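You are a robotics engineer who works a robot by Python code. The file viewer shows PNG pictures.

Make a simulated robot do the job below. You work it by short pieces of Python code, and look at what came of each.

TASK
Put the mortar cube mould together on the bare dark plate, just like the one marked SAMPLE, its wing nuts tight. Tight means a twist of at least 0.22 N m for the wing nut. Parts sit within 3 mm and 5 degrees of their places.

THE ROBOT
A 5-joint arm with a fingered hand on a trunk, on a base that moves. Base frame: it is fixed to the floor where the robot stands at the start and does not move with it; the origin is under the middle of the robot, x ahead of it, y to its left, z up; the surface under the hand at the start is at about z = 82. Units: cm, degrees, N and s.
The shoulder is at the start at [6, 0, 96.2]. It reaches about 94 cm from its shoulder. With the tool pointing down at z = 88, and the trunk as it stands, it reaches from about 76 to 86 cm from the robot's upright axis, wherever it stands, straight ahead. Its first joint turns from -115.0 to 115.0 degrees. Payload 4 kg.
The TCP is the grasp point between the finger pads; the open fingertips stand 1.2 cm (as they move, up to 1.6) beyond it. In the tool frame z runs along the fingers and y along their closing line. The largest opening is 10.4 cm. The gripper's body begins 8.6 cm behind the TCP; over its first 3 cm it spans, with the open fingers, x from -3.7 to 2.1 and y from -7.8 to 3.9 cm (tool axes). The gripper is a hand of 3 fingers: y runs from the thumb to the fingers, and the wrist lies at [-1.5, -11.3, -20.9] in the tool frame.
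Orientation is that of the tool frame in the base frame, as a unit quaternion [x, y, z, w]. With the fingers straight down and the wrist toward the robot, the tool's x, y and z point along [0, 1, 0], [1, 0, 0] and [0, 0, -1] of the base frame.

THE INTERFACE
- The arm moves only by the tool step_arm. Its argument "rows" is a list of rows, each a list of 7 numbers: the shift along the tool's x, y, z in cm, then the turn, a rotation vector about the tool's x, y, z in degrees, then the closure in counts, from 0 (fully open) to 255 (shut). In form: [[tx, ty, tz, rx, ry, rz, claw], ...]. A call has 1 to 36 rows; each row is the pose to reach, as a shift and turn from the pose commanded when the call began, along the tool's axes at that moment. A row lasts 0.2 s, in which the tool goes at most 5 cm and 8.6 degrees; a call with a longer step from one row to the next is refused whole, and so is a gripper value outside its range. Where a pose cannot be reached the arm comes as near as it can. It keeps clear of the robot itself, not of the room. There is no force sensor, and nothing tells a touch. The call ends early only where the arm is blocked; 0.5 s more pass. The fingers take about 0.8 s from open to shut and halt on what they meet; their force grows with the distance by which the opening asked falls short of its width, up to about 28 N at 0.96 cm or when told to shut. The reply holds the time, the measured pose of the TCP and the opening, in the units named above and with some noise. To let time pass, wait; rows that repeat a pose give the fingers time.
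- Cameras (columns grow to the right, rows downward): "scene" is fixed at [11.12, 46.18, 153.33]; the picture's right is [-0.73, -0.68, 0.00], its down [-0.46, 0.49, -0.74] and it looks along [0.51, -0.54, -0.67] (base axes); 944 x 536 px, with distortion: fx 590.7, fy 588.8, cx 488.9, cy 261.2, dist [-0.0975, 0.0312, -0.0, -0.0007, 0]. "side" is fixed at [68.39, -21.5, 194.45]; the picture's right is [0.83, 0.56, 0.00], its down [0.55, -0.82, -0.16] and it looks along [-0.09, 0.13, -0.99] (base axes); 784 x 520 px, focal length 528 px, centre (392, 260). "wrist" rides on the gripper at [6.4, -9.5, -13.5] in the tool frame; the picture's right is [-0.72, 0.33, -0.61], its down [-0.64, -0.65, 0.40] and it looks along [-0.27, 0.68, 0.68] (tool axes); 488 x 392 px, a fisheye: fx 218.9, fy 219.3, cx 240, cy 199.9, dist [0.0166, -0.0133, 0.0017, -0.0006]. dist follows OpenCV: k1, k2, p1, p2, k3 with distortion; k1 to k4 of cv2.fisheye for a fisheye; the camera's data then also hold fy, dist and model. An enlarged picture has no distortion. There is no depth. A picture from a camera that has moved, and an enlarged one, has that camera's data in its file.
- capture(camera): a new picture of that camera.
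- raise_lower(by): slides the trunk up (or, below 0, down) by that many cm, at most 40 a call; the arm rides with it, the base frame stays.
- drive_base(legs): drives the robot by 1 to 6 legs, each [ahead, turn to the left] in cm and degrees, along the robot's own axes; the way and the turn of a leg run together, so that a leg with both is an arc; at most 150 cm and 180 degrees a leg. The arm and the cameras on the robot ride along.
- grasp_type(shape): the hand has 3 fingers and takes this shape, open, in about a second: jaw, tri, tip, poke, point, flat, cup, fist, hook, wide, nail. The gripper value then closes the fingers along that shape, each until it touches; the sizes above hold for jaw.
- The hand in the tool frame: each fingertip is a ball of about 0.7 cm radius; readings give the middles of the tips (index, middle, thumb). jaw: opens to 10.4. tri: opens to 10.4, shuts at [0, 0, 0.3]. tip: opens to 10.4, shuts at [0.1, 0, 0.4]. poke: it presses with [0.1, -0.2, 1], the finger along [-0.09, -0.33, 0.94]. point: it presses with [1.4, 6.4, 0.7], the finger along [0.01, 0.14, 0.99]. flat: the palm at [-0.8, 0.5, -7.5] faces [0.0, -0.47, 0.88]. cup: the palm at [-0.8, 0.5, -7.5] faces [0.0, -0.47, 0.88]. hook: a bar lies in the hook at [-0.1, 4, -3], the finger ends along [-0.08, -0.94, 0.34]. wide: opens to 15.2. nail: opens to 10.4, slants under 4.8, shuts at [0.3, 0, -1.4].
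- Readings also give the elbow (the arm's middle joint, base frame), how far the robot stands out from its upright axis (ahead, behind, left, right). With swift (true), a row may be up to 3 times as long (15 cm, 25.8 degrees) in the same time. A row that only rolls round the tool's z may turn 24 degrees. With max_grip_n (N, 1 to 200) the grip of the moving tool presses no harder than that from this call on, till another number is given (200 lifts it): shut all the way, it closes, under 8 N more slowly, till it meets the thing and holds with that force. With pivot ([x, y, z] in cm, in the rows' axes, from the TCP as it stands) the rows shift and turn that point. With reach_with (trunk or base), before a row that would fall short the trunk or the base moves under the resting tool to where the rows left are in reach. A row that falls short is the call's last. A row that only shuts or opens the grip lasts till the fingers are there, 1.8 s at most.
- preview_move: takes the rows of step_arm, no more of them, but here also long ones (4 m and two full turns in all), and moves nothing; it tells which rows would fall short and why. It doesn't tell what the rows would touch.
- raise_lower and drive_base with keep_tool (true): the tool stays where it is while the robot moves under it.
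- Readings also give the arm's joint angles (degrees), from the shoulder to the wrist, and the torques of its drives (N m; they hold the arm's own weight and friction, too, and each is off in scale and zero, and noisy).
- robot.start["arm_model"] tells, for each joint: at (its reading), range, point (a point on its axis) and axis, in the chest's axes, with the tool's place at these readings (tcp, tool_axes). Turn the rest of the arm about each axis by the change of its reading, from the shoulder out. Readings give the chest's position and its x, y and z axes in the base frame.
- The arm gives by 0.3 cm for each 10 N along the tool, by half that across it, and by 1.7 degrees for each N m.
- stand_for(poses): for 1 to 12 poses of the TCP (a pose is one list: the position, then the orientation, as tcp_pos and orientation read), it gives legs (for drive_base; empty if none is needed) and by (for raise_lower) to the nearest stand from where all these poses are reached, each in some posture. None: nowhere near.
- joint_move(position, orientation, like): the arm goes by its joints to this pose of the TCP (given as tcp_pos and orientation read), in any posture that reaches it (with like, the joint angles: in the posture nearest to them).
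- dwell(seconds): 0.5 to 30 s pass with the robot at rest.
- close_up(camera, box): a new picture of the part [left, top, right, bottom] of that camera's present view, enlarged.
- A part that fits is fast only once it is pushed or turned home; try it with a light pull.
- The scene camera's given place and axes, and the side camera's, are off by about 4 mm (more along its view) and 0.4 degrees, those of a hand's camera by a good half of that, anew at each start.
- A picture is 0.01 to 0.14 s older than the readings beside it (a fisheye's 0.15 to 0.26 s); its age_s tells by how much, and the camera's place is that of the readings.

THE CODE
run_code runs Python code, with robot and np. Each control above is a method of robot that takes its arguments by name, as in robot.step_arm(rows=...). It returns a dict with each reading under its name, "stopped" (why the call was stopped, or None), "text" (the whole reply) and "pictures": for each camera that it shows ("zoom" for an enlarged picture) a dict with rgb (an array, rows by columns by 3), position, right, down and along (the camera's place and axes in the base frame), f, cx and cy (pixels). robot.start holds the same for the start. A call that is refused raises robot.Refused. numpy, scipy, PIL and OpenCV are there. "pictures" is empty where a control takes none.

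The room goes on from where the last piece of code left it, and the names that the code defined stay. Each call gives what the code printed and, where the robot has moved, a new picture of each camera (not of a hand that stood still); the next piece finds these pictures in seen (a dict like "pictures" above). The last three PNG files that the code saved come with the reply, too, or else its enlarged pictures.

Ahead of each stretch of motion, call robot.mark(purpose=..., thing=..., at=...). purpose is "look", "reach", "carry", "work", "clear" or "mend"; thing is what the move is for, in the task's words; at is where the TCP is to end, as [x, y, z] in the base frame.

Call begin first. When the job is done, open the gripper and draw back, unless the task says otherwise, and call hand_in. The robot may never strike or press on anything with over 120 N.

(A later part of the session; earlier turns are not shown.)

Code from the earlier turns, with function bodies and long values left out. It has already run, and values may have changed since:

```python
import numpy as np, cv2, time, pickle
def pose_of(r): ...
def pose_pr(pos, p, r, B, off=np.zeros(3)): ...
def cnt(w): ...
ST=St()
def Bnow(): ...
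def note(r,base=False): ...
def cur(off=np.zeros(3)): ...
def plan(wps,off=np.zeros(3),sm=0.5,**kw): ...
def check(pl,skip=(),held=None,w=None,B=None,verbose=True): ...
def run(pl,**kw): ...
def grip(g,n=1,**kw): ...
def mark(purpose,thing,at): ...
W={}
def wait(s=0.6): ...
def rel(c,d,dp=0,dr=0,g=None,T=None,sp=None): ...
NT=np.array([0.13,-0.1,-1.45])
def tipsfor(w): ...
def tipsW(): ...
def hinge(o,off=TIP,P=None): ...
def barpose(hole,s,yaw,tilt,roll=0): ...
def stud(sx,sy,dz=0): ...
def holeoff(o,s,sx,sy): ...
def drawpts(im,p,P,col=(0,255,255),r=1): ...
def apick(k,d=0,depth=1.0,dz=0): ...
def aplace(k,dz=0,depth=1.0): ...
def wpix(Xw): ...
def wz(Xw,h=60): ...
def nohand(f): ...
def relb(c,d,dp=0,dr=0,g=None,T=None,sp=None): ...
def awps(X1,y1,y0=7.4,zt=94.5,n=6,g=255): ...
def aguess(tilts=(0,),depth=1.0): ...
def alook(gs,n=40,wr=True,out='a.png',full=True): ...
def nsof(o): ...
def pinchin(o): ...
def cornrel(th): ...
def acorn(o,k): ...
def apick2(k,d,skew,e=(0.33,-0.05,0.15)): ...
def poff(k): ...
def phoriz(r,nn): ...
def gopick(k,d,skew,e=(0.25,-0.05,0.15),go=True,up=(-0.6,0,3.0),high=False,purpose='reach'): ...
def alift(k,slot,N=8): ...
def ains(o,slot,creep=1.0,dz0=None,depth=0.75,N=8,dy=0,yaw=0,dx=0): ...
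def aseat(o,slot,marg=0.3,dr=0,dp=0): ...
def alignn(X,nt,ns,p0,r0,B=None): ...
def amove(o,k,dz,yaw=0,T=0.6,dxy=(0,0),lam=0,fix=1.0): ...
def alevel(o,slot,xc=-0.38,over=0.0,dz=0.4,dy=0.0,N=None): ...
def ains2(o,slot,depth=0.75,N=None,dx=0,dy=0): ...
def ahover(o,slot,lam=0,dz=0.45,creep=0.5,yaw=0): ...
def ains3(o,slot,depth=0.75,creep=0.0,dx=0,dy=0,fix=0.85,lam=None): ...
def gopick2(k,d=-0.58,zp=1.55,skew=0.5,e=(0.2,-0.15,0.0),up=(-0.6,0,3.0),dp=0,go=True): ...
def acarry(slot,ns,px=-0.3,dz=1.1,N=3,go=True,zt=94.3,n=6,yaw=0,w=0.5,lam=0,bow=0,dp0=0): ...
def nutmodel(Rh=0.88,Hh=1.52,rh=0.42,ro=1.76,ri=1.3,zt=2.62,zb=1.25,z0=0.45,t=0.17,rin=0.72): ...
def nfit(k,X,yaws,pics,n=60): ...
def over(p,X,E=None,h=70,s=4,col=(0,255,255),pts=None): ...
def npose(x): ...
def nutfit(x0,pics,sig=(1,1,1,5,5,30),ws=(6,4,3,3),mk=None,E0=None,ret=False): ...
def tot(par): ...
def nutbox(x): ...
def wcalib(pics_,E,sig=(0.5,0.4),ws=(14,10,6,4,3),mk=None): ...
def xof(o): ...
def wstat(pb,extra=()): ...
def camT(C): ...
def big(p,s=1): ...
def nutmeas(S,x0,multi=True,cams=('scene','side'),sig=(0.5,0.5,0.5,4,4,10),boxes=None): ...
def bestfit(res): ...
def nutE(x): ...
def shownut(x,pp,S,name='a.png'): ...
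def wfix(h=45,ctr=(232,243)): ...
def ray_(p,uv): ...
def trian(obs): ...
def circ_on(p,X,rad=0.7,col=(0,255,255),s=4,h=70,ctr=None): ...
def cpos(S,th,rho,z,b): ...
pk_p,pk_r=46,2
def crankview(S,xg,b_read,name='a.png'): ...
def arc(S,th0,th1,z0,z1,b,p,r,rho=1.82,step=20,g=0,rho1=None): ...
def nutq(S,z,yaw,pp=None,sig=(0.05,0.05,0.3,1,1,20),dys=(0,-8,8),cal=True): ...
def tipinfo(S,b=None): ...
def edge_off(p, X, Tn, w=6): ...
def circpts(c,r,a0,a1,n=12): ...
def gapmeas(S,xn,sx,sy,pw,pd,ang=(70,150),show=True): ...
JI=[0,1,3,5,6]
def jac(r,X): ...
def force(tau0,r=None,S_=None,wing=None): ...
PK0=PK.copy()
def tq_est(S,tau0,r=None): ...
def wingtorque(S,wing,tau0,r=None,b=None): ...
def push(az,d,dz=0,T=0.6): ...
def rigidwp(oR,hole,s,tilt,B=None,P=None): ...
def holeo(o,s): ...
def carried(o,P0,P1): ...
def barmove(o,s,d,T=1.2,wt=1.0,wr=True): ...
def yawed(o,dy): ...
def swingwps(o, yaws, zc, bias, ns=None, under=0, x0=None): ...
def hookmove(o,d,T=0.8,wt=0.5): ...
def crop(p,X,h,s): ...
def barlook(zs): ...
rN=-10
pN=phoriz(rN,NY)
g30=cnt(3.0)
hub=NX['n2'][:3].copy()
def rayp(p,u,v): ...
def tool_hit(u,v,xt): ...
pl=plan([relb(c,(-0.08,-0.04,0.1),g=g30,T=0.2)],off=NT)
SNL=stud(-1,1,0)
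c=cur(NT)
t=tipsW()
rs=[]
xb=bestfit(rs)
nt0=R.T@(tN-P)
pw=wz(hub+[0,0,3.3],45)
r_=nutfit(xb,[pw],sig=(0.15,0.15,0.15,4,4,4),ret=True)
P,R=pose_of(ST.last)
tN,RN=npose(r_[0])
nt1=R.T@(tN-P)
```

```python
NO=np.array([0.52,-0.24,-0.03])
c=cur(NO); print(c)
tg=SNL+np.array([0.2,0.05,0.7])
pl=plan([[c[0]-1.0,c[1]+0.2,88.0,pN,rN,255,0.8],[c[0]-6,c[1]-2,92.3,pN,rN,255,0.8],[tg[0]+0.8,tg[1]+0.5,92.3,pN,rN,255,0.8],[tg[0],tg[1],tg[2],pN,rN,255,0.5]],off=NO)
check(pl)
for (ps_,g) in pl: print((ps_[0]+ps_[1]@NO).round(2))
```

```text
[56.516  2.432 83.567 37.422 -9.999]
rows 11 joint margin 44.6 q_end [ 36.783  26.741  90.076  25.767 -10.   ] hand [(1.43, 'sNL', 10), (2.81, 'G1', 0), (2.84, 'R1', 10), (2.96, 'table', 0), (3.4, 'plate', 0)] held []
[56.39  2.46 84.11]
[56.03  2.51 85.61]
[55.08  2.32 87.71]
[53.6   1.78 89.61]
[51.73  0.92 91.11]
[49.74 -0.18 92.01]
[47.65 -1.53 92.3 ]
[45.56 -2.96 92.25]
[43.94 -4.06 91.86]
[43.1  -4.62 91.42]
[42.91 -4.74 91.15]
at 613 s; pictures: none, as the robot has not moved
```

```python
P0,R0=pose_of(ST.last); RNt=R0.T@npose(r_[0])[1]
run(pl); wait(0.5)
def nutguess(NO,RNt,b=(0,0,0)):
    P,R=pose_of(ST.last); Rw=R@RNt
    yaw=np.degrees(np.arctan2(Rw[1,0],Rw[0,0]))
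    zax=Rw[:,2]
    return np.r_[P+R@NO+np.array(b),np.degrees(-zax[1]),np.degrees(zax[0]),yaw]
x0=nutguess(NO,RNt,(-0.05,-0.2,-0.15)); print(x0)
res,pp=nutmeas(SNL,x0)
for r_ in res: print(np.round(r_[0],3),round(r_[1],1),r_[2])
xb=bestfit(res); print(xb, xb[:3]-SNL)
shownut(xb,pp,SNL,'a.png')
```

```text
t 615.4 tcp [42.61 -5.03 91.48] err [-0.128  0.255  0.3  ] [0.041 0.38  0.298] w 0.9 q [ 36.8  26.4  90.   26.4 -10.3] tq [  0.84 -17.29  -8.37  -0.68   0.07] B [ -4.631  43.829  96.178 -12.997] tips [[0.27, 1.18, -1.2], [-0.87, -0.21, -5.78], [0.38, -1.45, -1.49]]
t 615.9 tcp [42.59 -5.04 91.48] err [-0.148  0.245  0.3  ] [0.046 0.382 0.402] w 0.9 q [ 36.8  26.4  90.   26.5 -10.4] tq [  0.4  -17.07  -8.    -0.8    0.08] B [ -4.631  43.829  96.178 -12.997] tips [[0.27, 1.18, -1.2], [-0.87, -0.21, -5.78], [0.38, -1.45, -1.49]]
[42.704 -4.691 91.304  0.964 -0.046 67.991]
 wcal [-0.077  0.223  0.407  0.118  0.146  0.183] 1421 0.92
[42.67  -4.729 91.204  1.533  1.198 69.444] 108.2 167
[42.47  -4.581 91.326  3.386  9.017 63.32 ] 63.8 133
[42.67  -4.727 91.203  1.611  1.191 69.442] 109.6 167
[42.667 -4.726 91.204  1.59   1.275 69.461] 108.4 167
[42.669 -4.731 91.202  1.528  1.288 69.422] 108.8 167
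[42.667 -4.727 91.206  1.556  1.294 69.485] 107.8 166
[42.669 -4.73  91.202  1.545  1.236 69.447] 107.3 166
[42.67  -4.727 91.203  1.611  1.191 69.442] [-0.036  0.06   0.748]
at 616 s; pictures: scene, wrist, side, a.png
```

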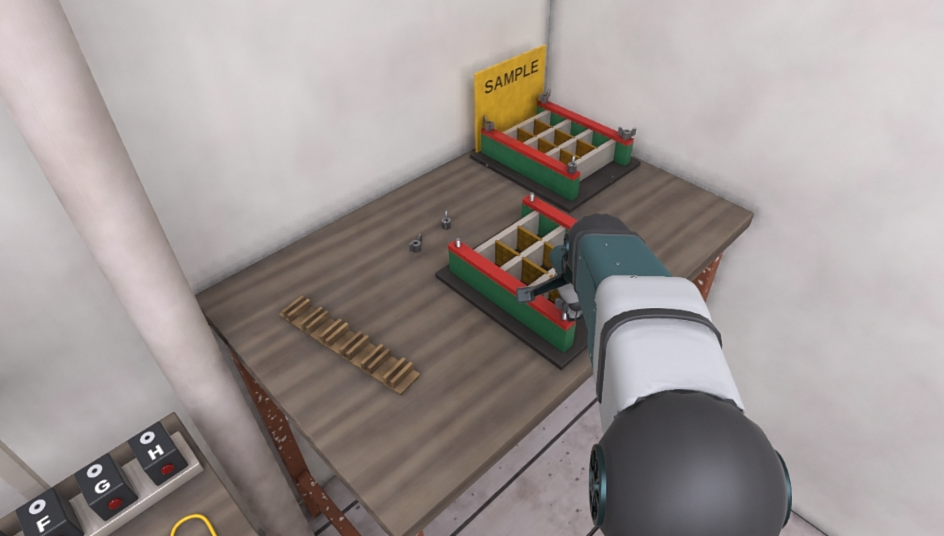

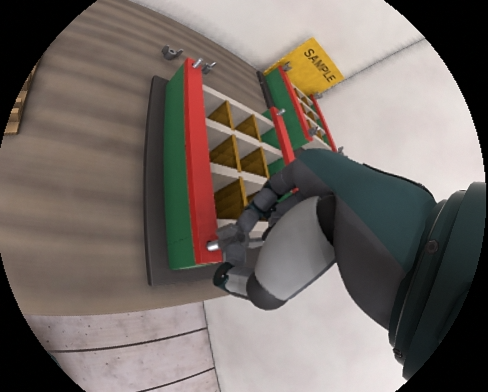

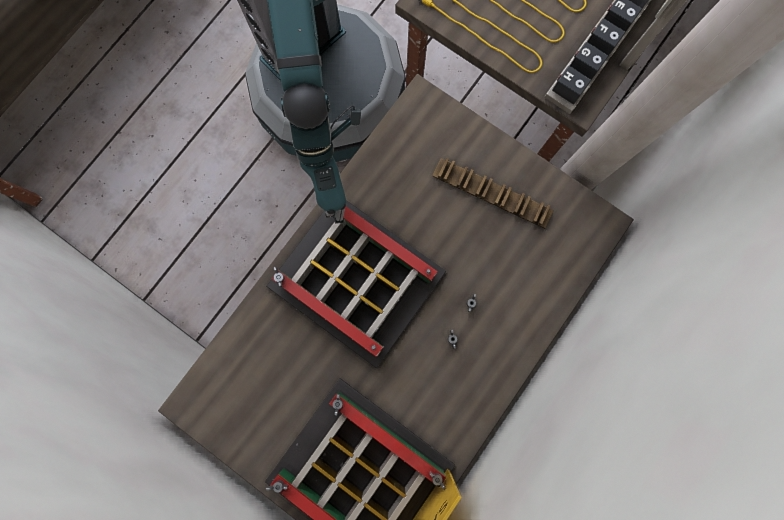

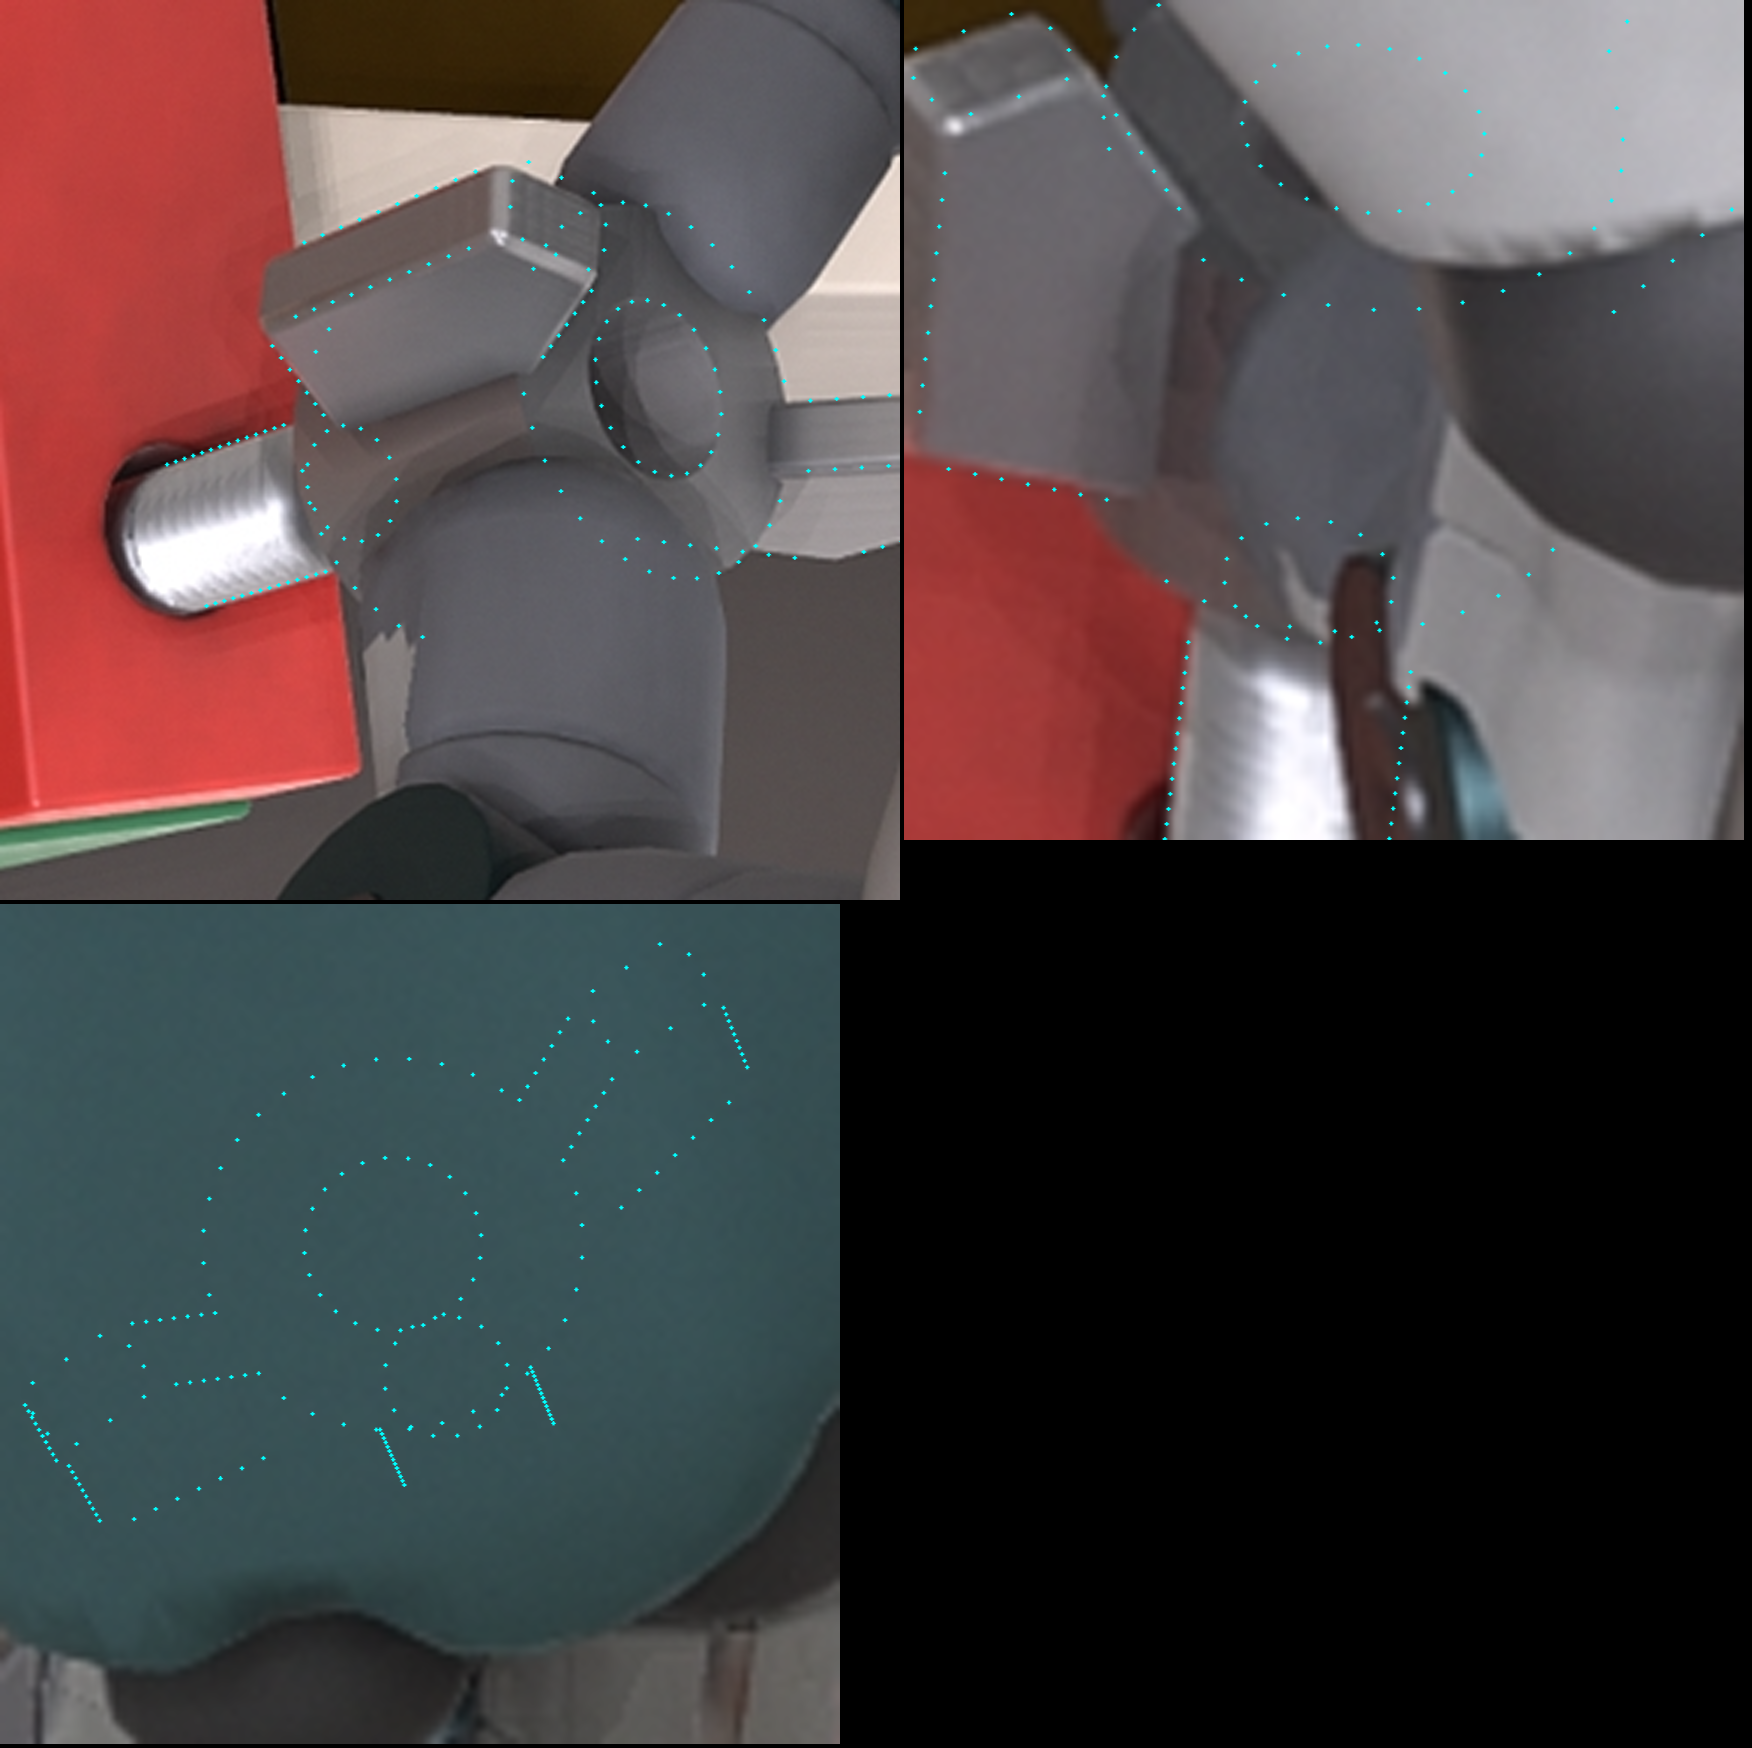

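```python
tauN=np.array(ST.last['joint torques'])[JI]
c=cur(NO)
run(plan([relb(c,(0.04,-0.06,-0.5),g=255,T=0.4),relb(c,(0.04,-0.06,-1.62),g=255,T=0.9)],off=NO)); wait(0.5)
print(force(tauN))
x0=xb+np.array([0.04,-0.06,-1.6,0,0,0])
res,pp=nutmeas(SNL,x0)
for r_ in res: print(np.round(r_[0],3),round(r_[1],1),r_[2])
xb=bestfit(res); print(xb, xb[:3]-SNL)
shownut(xb,pp[:2],SNL,'a.png')
```

```text
t 617.9 tcp [42.55 -5.3  89.91] err [-0.228  0.045  0.35 ] [-0.     0.487  0.407] w 0.96 q [ 36.9  27.7  90.6  24.6 -10.5] tq [  1.03 -17.25  -8.22  -1.23   0.06] B [ -4.631  43.829  96.178 -12.997] tips [[0.29, 1.05, -1.36], [-0.87, -0.21, -5.78], [0.2, -1.59, -1.46]]
t 618.4 tcp [42.54 -5.31 89.91] err [-0.238  0.035  0.35 ] [-0.064  0.333  0.31 ] w 0.96 q [ 36.9  27.7  90.6  24.5 -10.5] tq [  0.95 -17.16  -8.21  -1.12   0.07] B [ -4.632  43.829  96.179 -12.997] tips [[0.29, 1.05, -1.36], [-0.87, -0.21, -5.78], [0.2, -1.59, -1.46]]
F [ 0.5 -2.  -0.6] res [-0.02 -0.37  0.14 -0.03 -0.01]
[ 0.533 -1.952 -0.584]
 wcal [-0.174  0.312  0.43   0.186  0.007  0.175] 1227 0.9
[42.742 -4.713 89.729  0.721  0.122 70.341] 55.8 123
[42.921 -4.902 89.37   3.927 -2.221 66.766] 63.1 121
[42.465 -4.856 89.52   3.459  6.497 73.052] 54.6 128
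[42.786 -4.794 89.537 -0.249 -0.734 69.577] 52.5 113
[42.759 -4.816 89.812  1.066  0.086 68.871] 63.6 125
[42.75  -4.813 89.818  0.952  0.364 68.732] 63.1 125
[42.771 -4.783 89.538 -0.046 -0.326 69.604] 51.7 112
[42.759 -4.816 89.812  1.066  0.086 68.871] [ 0.053 -0.028 -0.643]
at 618 s; pictures: scene, wrist, side, a.png
```

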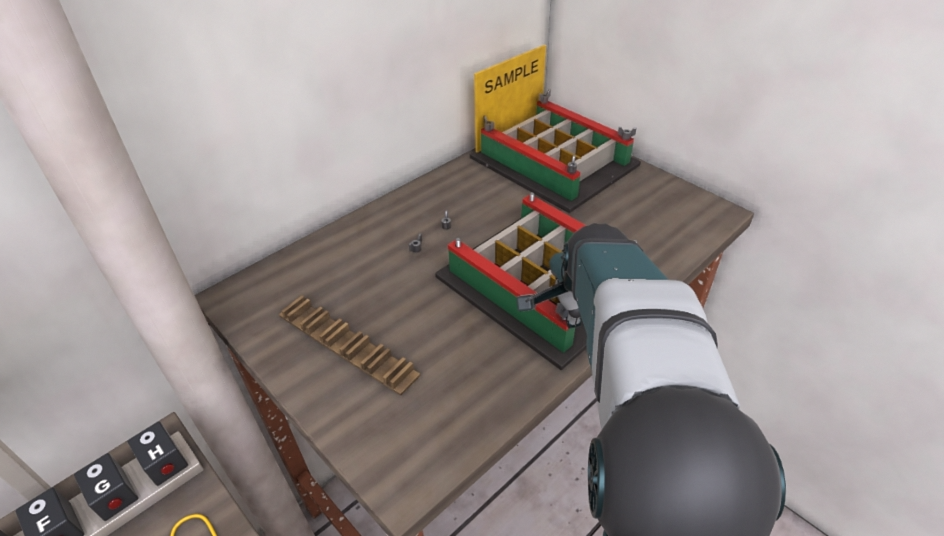

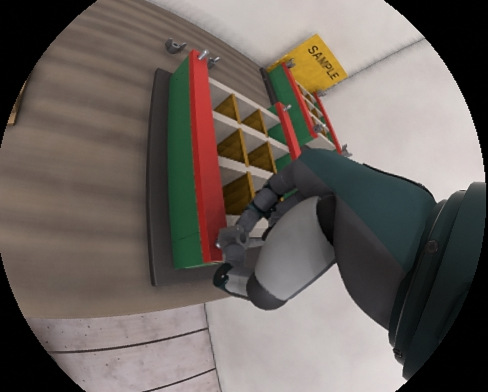

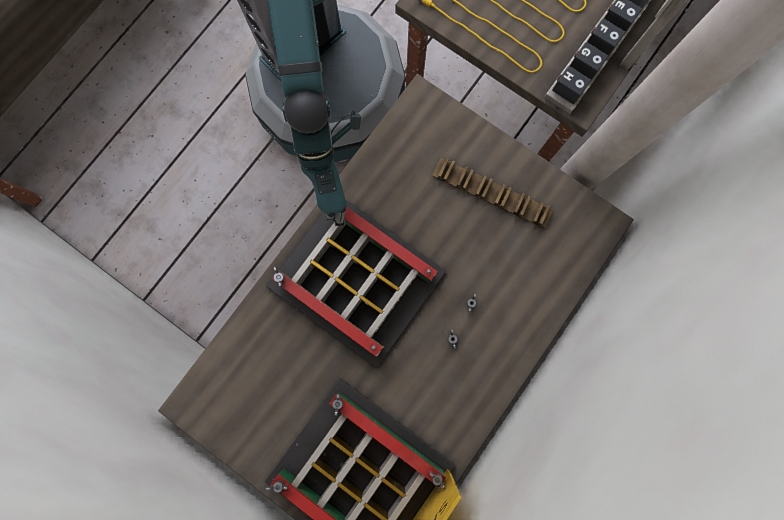

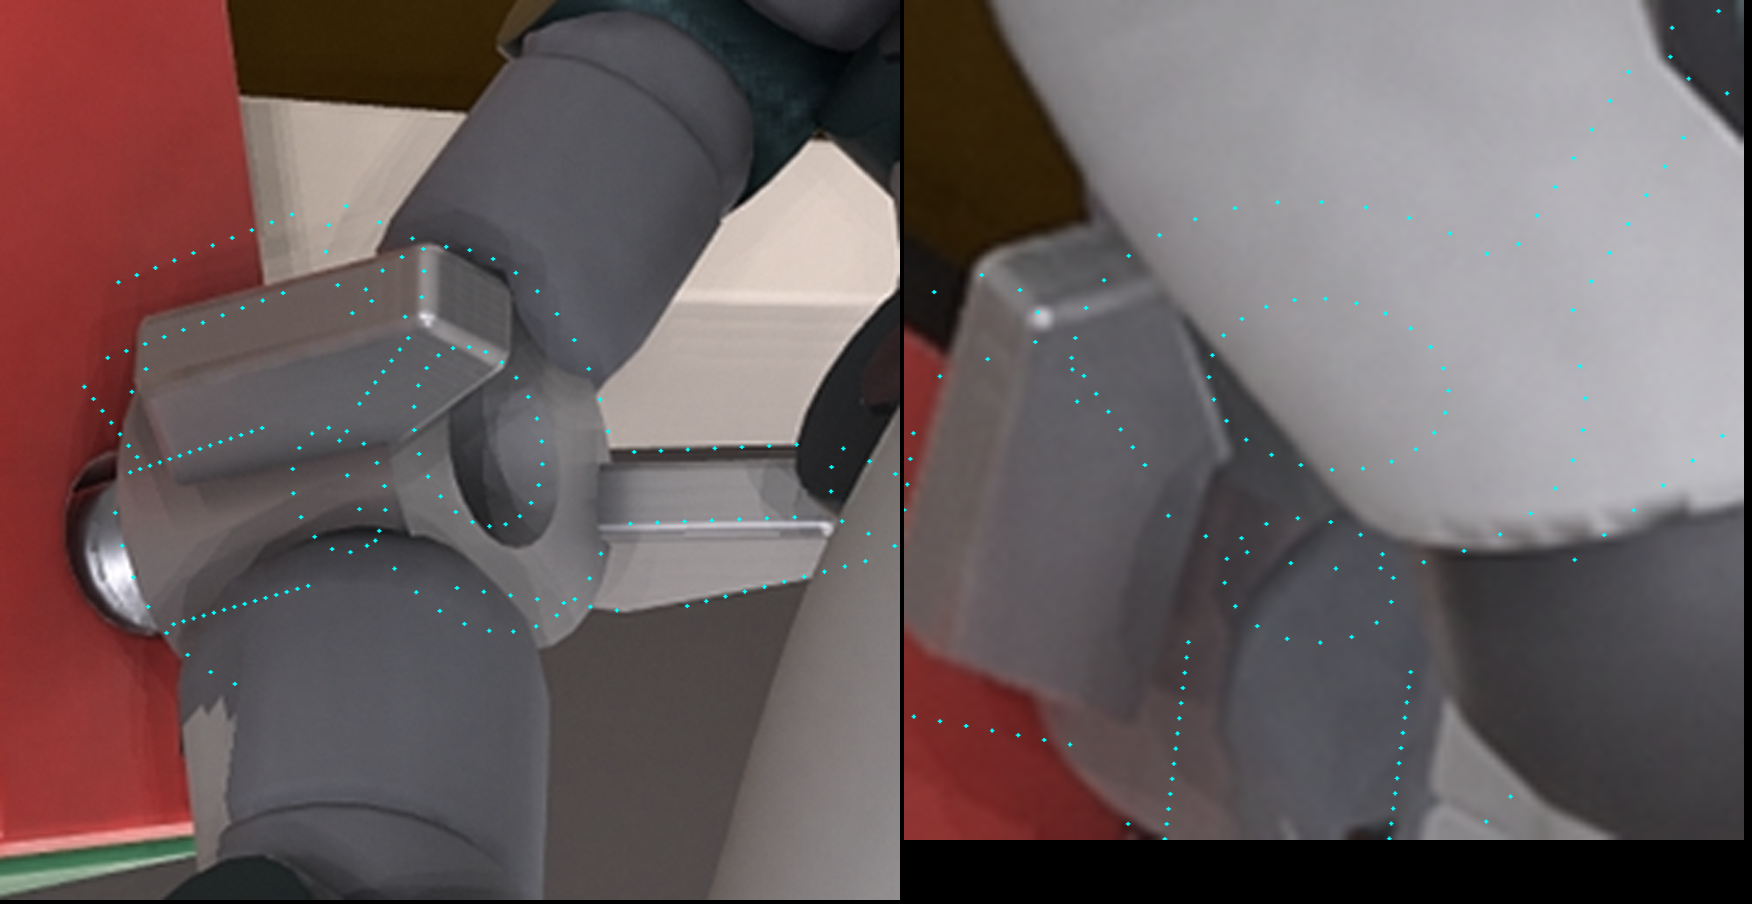

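```python
rs=[]
for yw in (60,70,80,90,100):
  for tx,ty in ((0,0),(8,0),(-8,0),(0,8),(0,-8),(8,-8),(12,-4)):
    for z in (89.6,89.9):
      r_=nutfit(np.array([SNL[0],SNL[1],z,tx,ty,yw]),pp[:2],sig=(0.15,0.15,0.3,8,8,10),ret=True); rs.append(r_)
rs.sort(key=lambda r:-r[1])
for r_ in rs[:8]: print(np.round(r_[0],3),round(r_[1],1),r_[2])
xb=rs[0][0]; print(xb[:3]-SNL)
shownut(xb,pp[:2],SNL,'a.png')
```

```text
[42.762 -4.744 89.808 10.363 -3.049 72.263] 127.2 213
[42.751 -4.725 89.829 10.26  -2.8   72.406] 125.1 213
[42.747 -4.717 89.836 10.24  -2.735 72.493] 124.2 213
[42.744 -4.721 89.831 10.306 -2.585 72.452] 124.0 212
[42.758 -4.743 89.813 10.281 -2.947 72.193] 122.3 210
[42.785 -4.79  89.771  9.231 -5.803 69.106] 101.1 195
[42.456 -4.524 89.671 14.849  0.195 64.954] 98.6 180
[42.529 -4.632 89.524 15.332 -1.441 89.559] 98.1 195
[ 0.055  0.044 -0.647]
at 618 s; pictures: a.png
```

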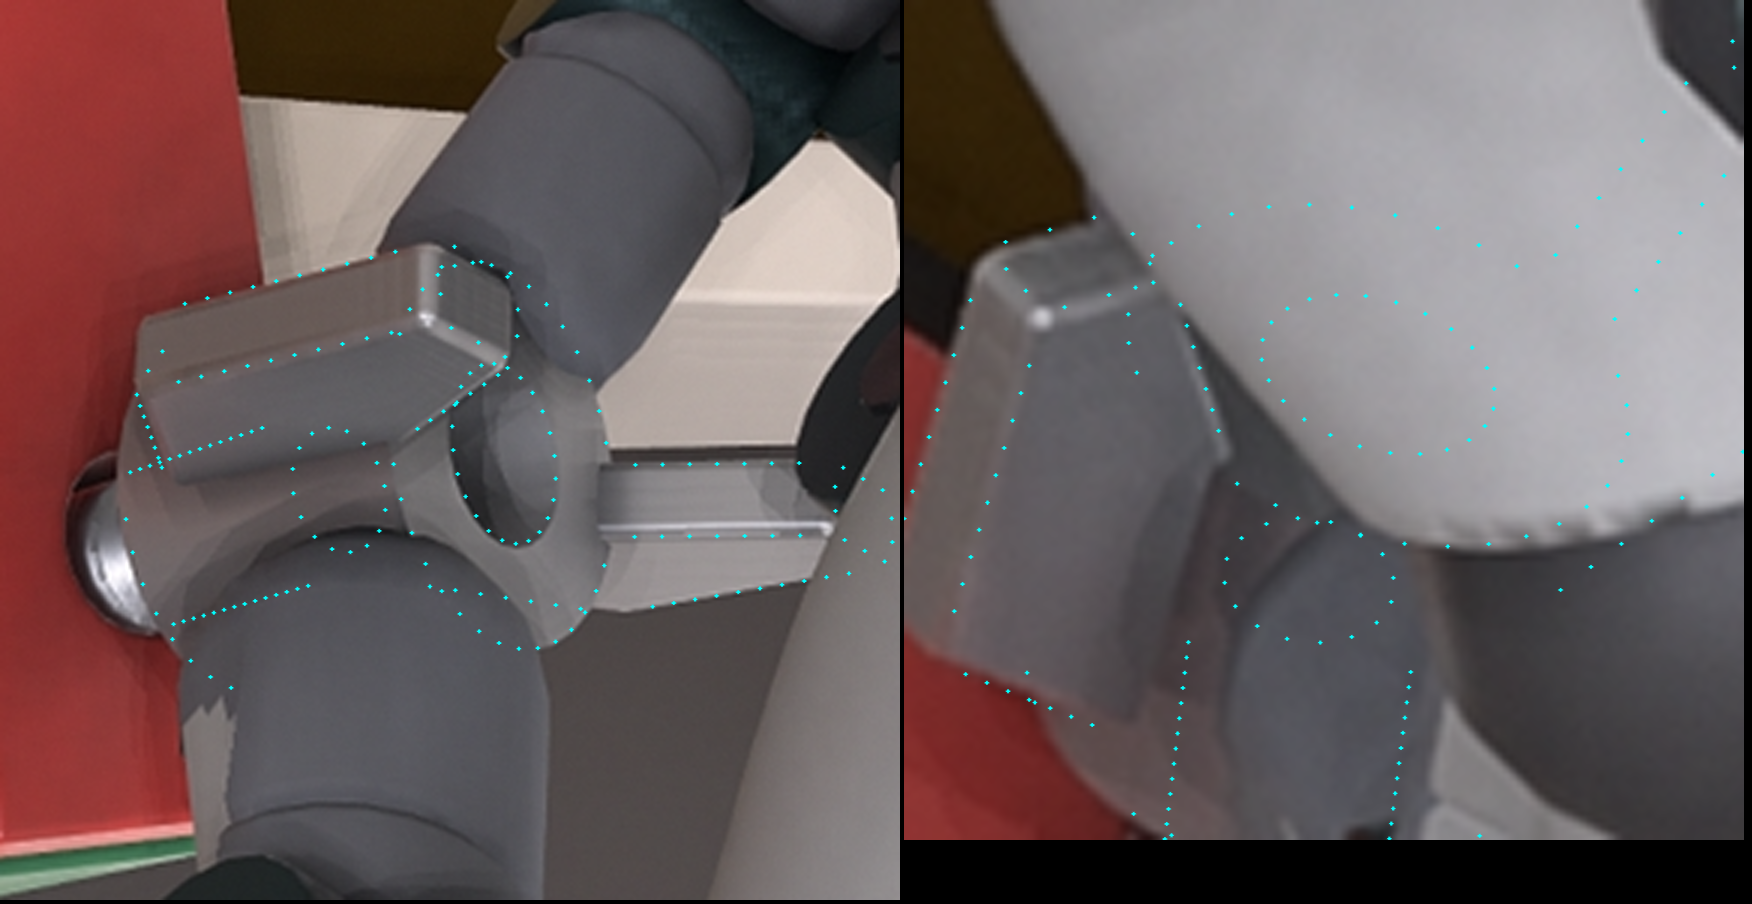

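```python
c=cur(NO)
run(plan([relb(c,(0.06,0.24,0.03),g=255,T=0.5)],off=NO)); wait(0.5)
print(force(tauN))
def nutsearch(S,x0,tl=((0,0),(5,-1.5),(10,-3),(-4,0),(0,4),(0,-4)),dzs=(-0.15,0.1),dys=(0,),cams=2):
    res,pp=nutmeas(S,x0)
    rs=list(res)
    for tx,ty in tl:
        for dz in dzs:
            for dy in dys:
                rs.append(nutfit(np.array([S[0],S[1],x0[2]+dz,tx,ty,x0[5]+dy]),pp[:cams],sig=(0.15,0.15,0.3,8,8,10),ret=True))
    rs.sort(key=lambda r:-r[1])
    for r_ in rs[:5]: print(np.round(r_[0],3),round(r_[1],1),r_[2])
    xb=rs[0][0]; print('off',(xb[:3]-S).round(3))
    shownut(xb,pp[:cams],S,'a.png')
    return xb,pp
xb,pp=nutsearch(SNL,np.r_[SNL[:2],89.75,2,0,71])
```

```text
t 619.4 tcp [42.61 -5.14 89.92] err [-0.23  -0.034  0.33 ] [0.04  0.38  0.122] w 0.94 q [ 36.7  27.5  91.   24.4 -10.4] tq [ -0.31 -17.14  -7.89  -0.44   0.13] B [ -4.632  43.829  96.179 -12.997] tips [[0.29, 1.05, -1.36], [-0.87, -0.21, -5.78], [0.2, -1.59, -1.46]]
t 619.9 tcp [42.62 -5.13 89.92] err [-0.22  -0.024  0.33 ] [0.15  0.429 0.221] w 0.94 q [ 36.7  27.5  91.   24.4 -10.4] tq [ -0.36 -17.65  -7.8   -0.5    0.14] B [ -4.632  43.829  96.179 -12.997] tips [[0.29, 1.05, -1.36], [-0.87, -0.21, -5.78], [0.2, -1.59, -1.46]]
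F [-0.3  2.5  1.1] res [ 0.15  0.04 -0.01  0.01  0.04]
[-0.347  2.538  1.139]
 wcal [-0.005  0.332  0.444  0.124  0.022  0.223] 1195 0.9
[42.682 -4.675 89.756  3.995  1.687 72.09 ] 124.2 207
[42.679 -4.661 89.767  4.137  1.707 72.144] 124.0 205
[42.677 -4.653 89.772  4.227  1.731 72.187] 122.8 206
[42.685 -4.67  89.764  3.951  1.558 72.104] 121.2 208
[42.675 -4.647 89.778  4.346  1.852 72.218] 121.2 206
off [-0.024  0.112 -0.699]
at 620 s; pictures: scene, wrist, side, a.png
```

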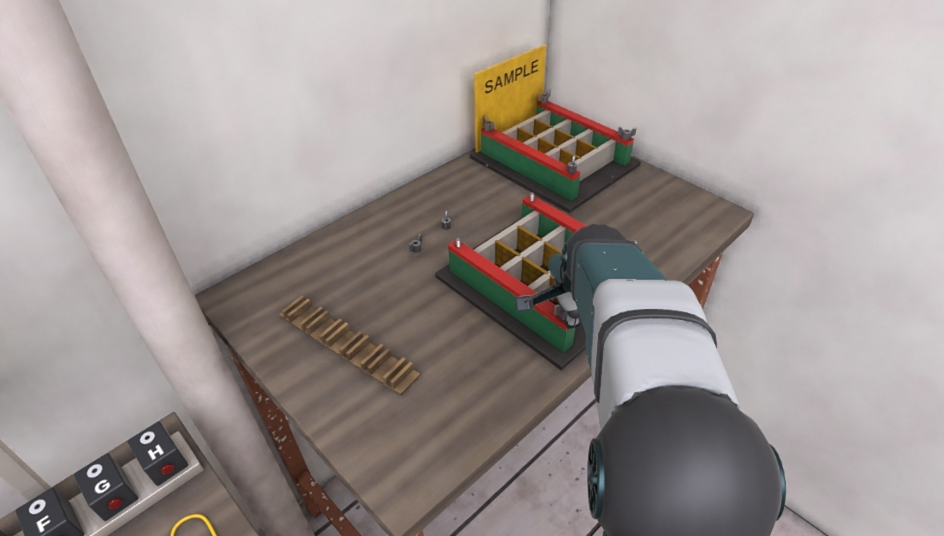

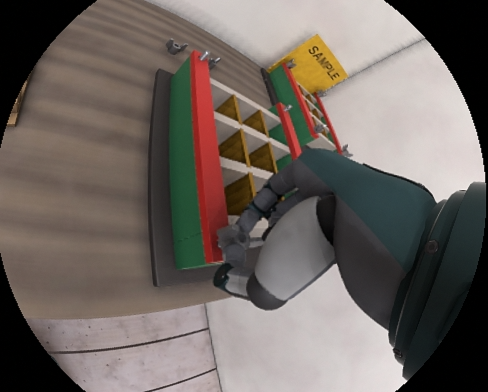

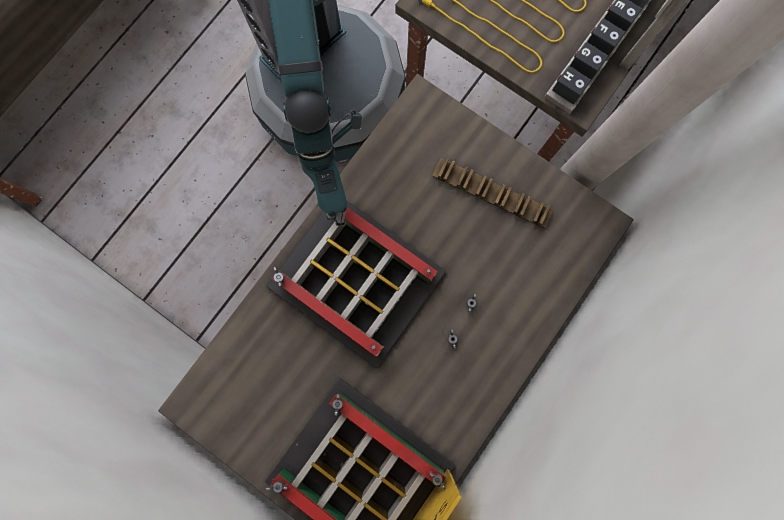

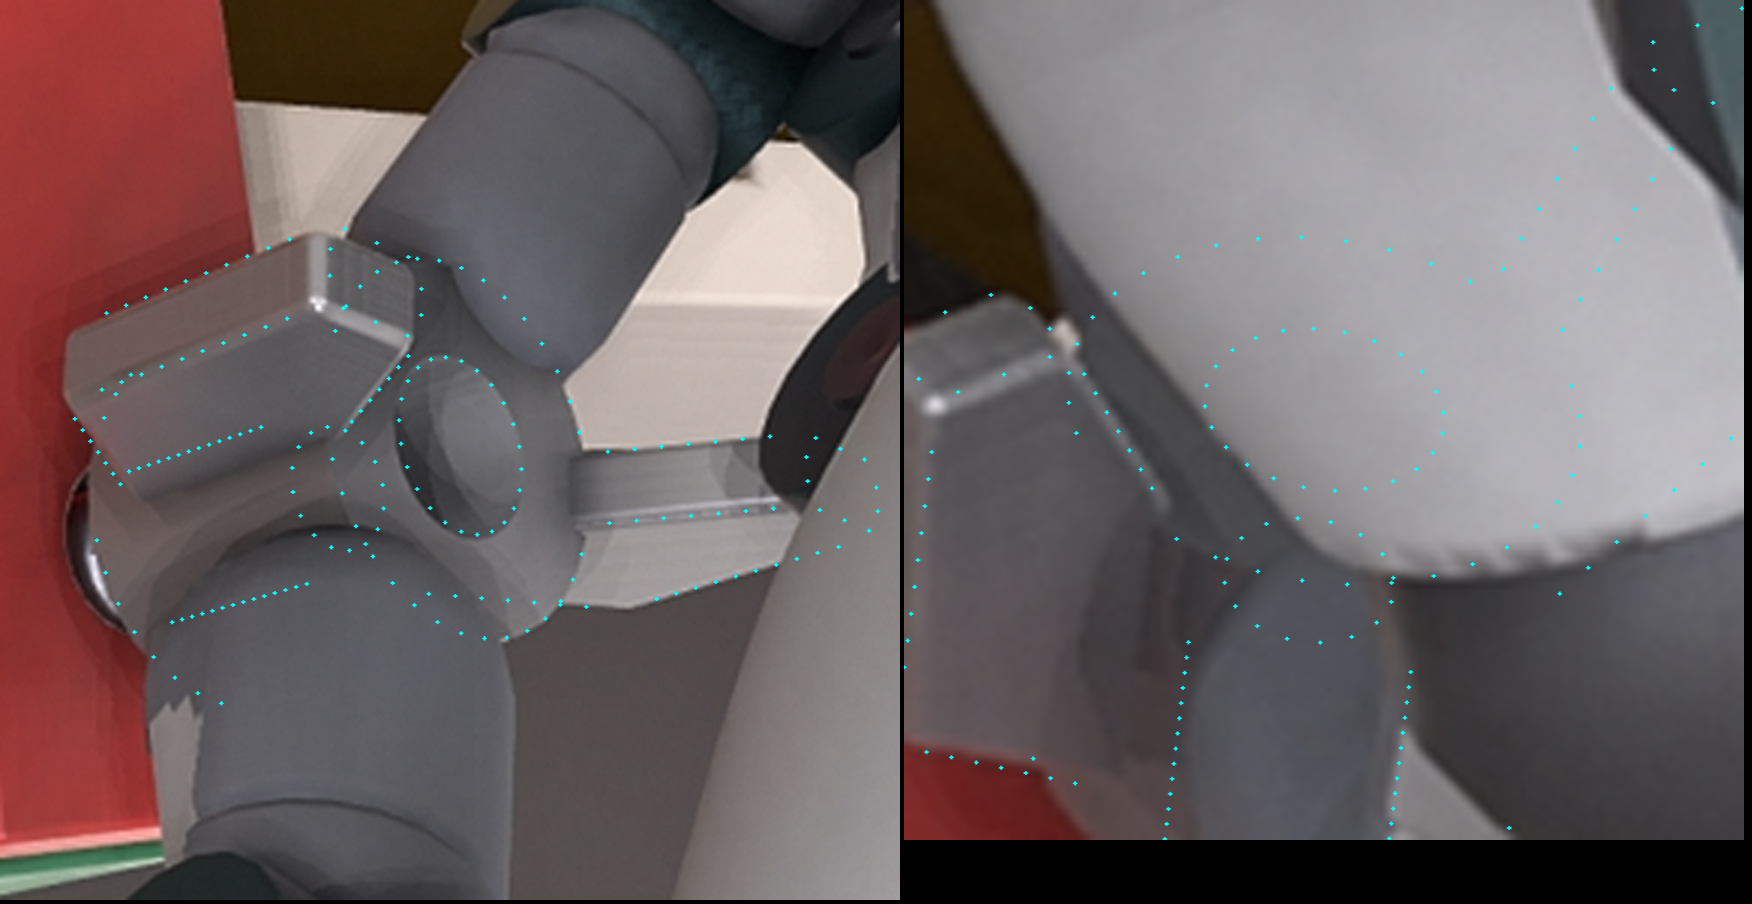

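```python
c=cur(NO)
run(plan([relb(c,(0.0,0.0,-0.24),g=255,T=0.4)],off=NO)); wait(0.5)
print(force(tauN))
xb,pp=nutsearch(SNL,np.r_[SNL[:2],89.55,2,0,72])
```

```text
t 621.0 tcp [42.77 -5.1  89.6 ] err [-0.07   0.006  0.25 ] [0.092 0.278 0.229] w 0.95 q [ 36.6  27.5  91.3  24.  -10.2] tq [ -0.99 -16.51  -7.23  -0.24   0.14] B [ -4.633  43.829  96.179 -12.997] tips [[0.27, 1.19, -1.34], [-0.87, -0.21, -5.78], [0.2, -1.59, -1.46]]
t 621.5 tcp [42.78 -5.1  89.6 ] err [-0.06   0.006  0.25 ] [-0.012  0.232  0.234] w 0.95 q [ 36.7  27.5  91.3  24.  -10.3] tq [ -1.45 -16.81  -7.03  -0.4    0.2 ] B [ -4.633  43.828  96.18  -12.997] tips [[0.27, 1.19, -1.34], [-0.87, -0.21, -5.78], [0.2, -1.59, -1.46]]
F [ 1.4  3.3 -0.7] res [ 0.26 -0.27  0.12 -0.    0.08]
[ 1.447  3.3   -0.699]
 wcal [-0.264  0.219  0.451  0.006 -0.02   0.193] 1138 0.91
[42.727 -4.749 89.567  0.19  -1.688 72.116] 125.3 203
[42.729 -4.754 89.558  0.312 -1.684 72.101] 125.0 203
[42.724 -4.751 89.561  0.323 -1.498 72.026] 124.5 202
[42.728 -4.749 89.566  0.197 -1.697 72.102] 124.3 203
[42.727 -4.751 89.565  0.195 -1.677 72.097] 123.9 203
off [ 0.021  0.039 -0.888]
at 622 s; pictures: scene, wrist, side, a.png
```

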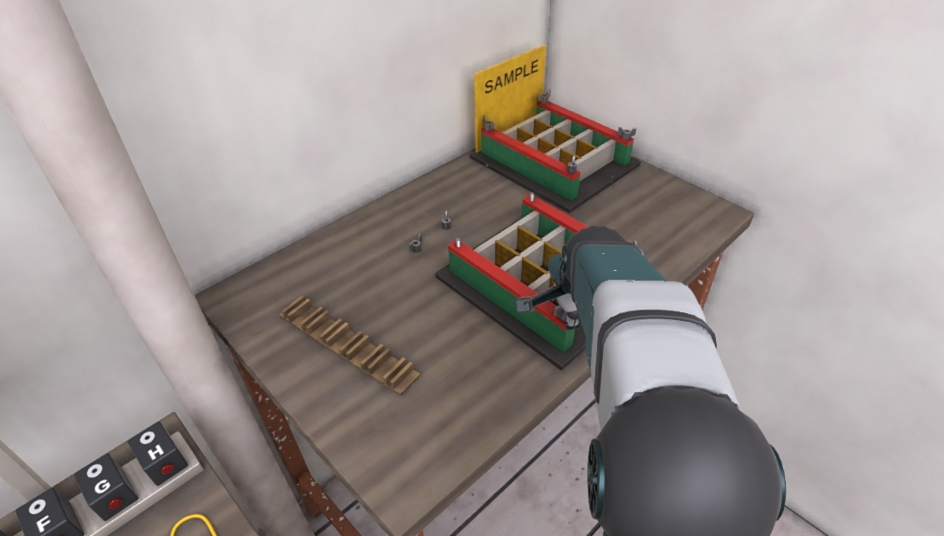

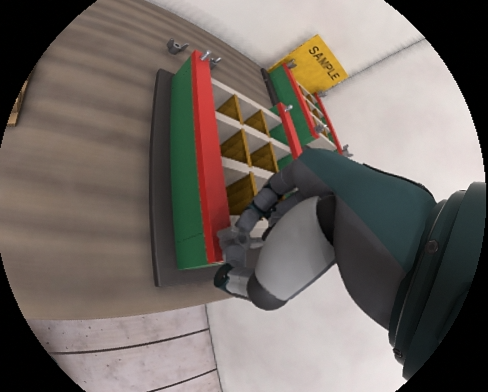

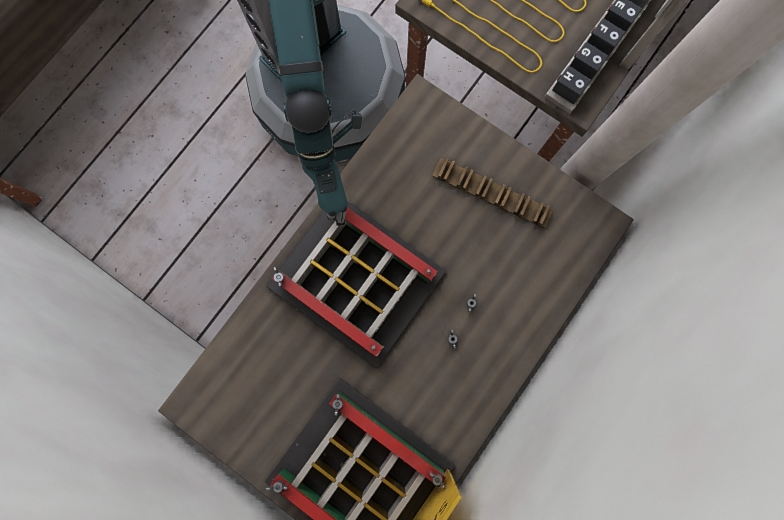

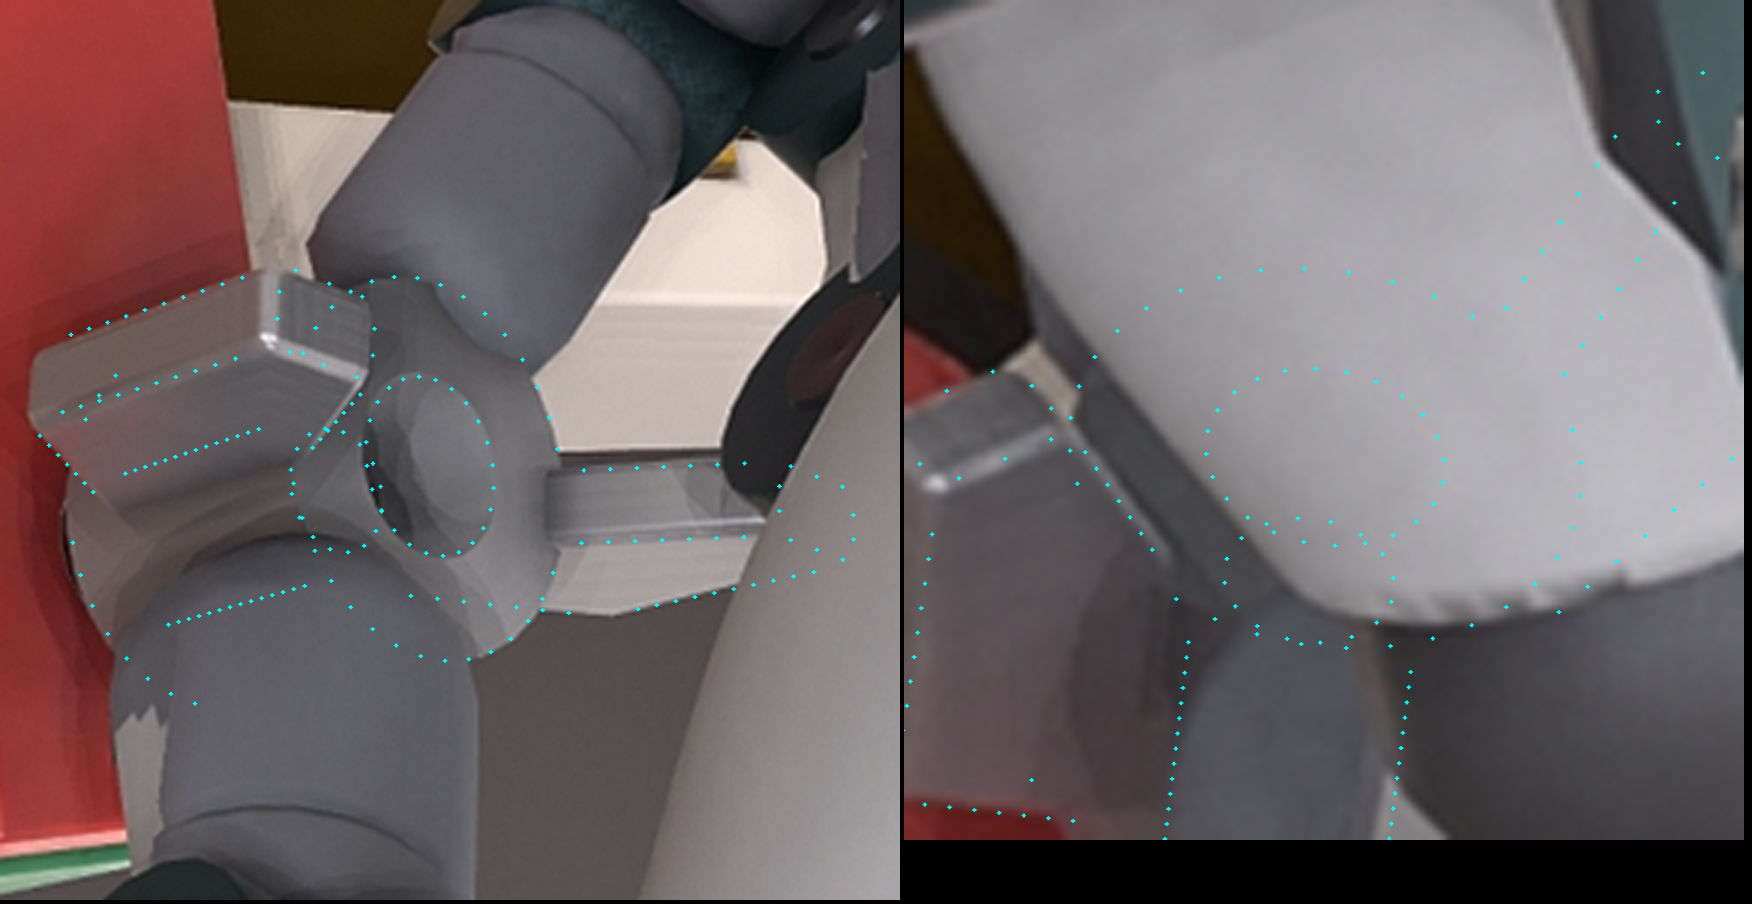

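```python
xNL=xb.copy()
bC=np.array([-0.18,-0.2,0.08]); bR=np.array([-0.1,-0.25,-0.23])
th0=72+62+180
g32=cnt(3.2)
mark('clear','wing nut',[SNL[0]+1.3,SNL[1]-1.0,96])
grip(g32,1)
c=cur()
hp=pose_pr(cpos(SNL,th0,1.74,95.6,bC),pk_p,pk_r,Bnow(),PK0)[0]; print(hp, cpos(SNL,th0,1.74,95.6,bC))
pl=plan([rel(c,(0,0,2.6),g=g32,sp=0.7),[hp[0],hp[1],hp[2],pk_p,pk_r,g32]])
check(pl,skip=('sNL',))
run(pl)
mark('reach','wing nut on the near left stud',cpos(SNL,th0,1.74,91.3,bC))
r=robot.grasp_type(shape='poke'); note(r); ST.g=0
wait(0.5)
x,pp=nutq(SNL,89.56,72)
print(x); shownut(x,pp,SNL,'a.png')
```

```text
t 622.8 tcp [42.85 -5.01 89.69] err [0.01  0.096 0.34 ] [0.197 0.325 0.223] w 3.26 q [ 36.6  27.6  91.3  24.  -10.3] tq [  1.09 -16.71  -7.21  -0.6    0.03] B [ -4.633  43.828  96.18  -12.997] tips [[0.18, 2.35, -1.47], [-0.9, -0.38, -4.89], [0.21, -2.38, -1.55]]
[43.869 -5.953 95.84 ] [44.095 -5.839 95.52 ]
rows 6 joint margin 40.1 q_end [37.071 22.131 92.738 19.136  2.   ] hand [(1.58, 'R1', 0), (2.56, 'WA', 0), (2.61, 'G1', 0), (4.39, 'aNL', 0)] held []
t 624.4 tcp [43.87 -5.94 96.11] err [0.001 0.013 0.27 ] [-0.123  0.568  0.545] w 3.25 q [37.  22.  92.4 19.8  1.4] tq [  0.57 -16.64  -8.26  -0.92   0.08] B [ -4.634  43.828  96.18  -12.997] tips [[0.15, 2.37, -1.37], [-0.91, -0.33, -4.69], [0.21, -2.38, -1.55]]
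t 626.5 tcp [43.87 -5.94 96.09] err [0.001 0.013 0.25 ] [-0.086  0.46   0.553] w 0.0 q [37.  22.  92.4 19.8  1.3] tq [  0.5  -16.2   -8.06  -0.82   0.11] B [ -4.634  43.828  96.18  -12.997] tips [[0.18, 0.06, 0.28], [-0.85, -0.22, -4.69], [0.53, -0.31, -4.05]]
 wcal [-0.125  0.266  0.356  0.097  0.084  0.194] 2233 0.93
   [42.668 -4.745 89.613 -0.353 -0.328 72.342] 185 265
   [42.67  -4.683 89.645  1.101 -1.006 60.88 ] 124 212
   [42.655 -4.738 89.633 -0.866  0.051 83.05 ] 128 209
[42.668 -4.745 89.613 -0.353 -0.328 72.342]
at 627 s; pictures: scene, wrist, side, a.png
```

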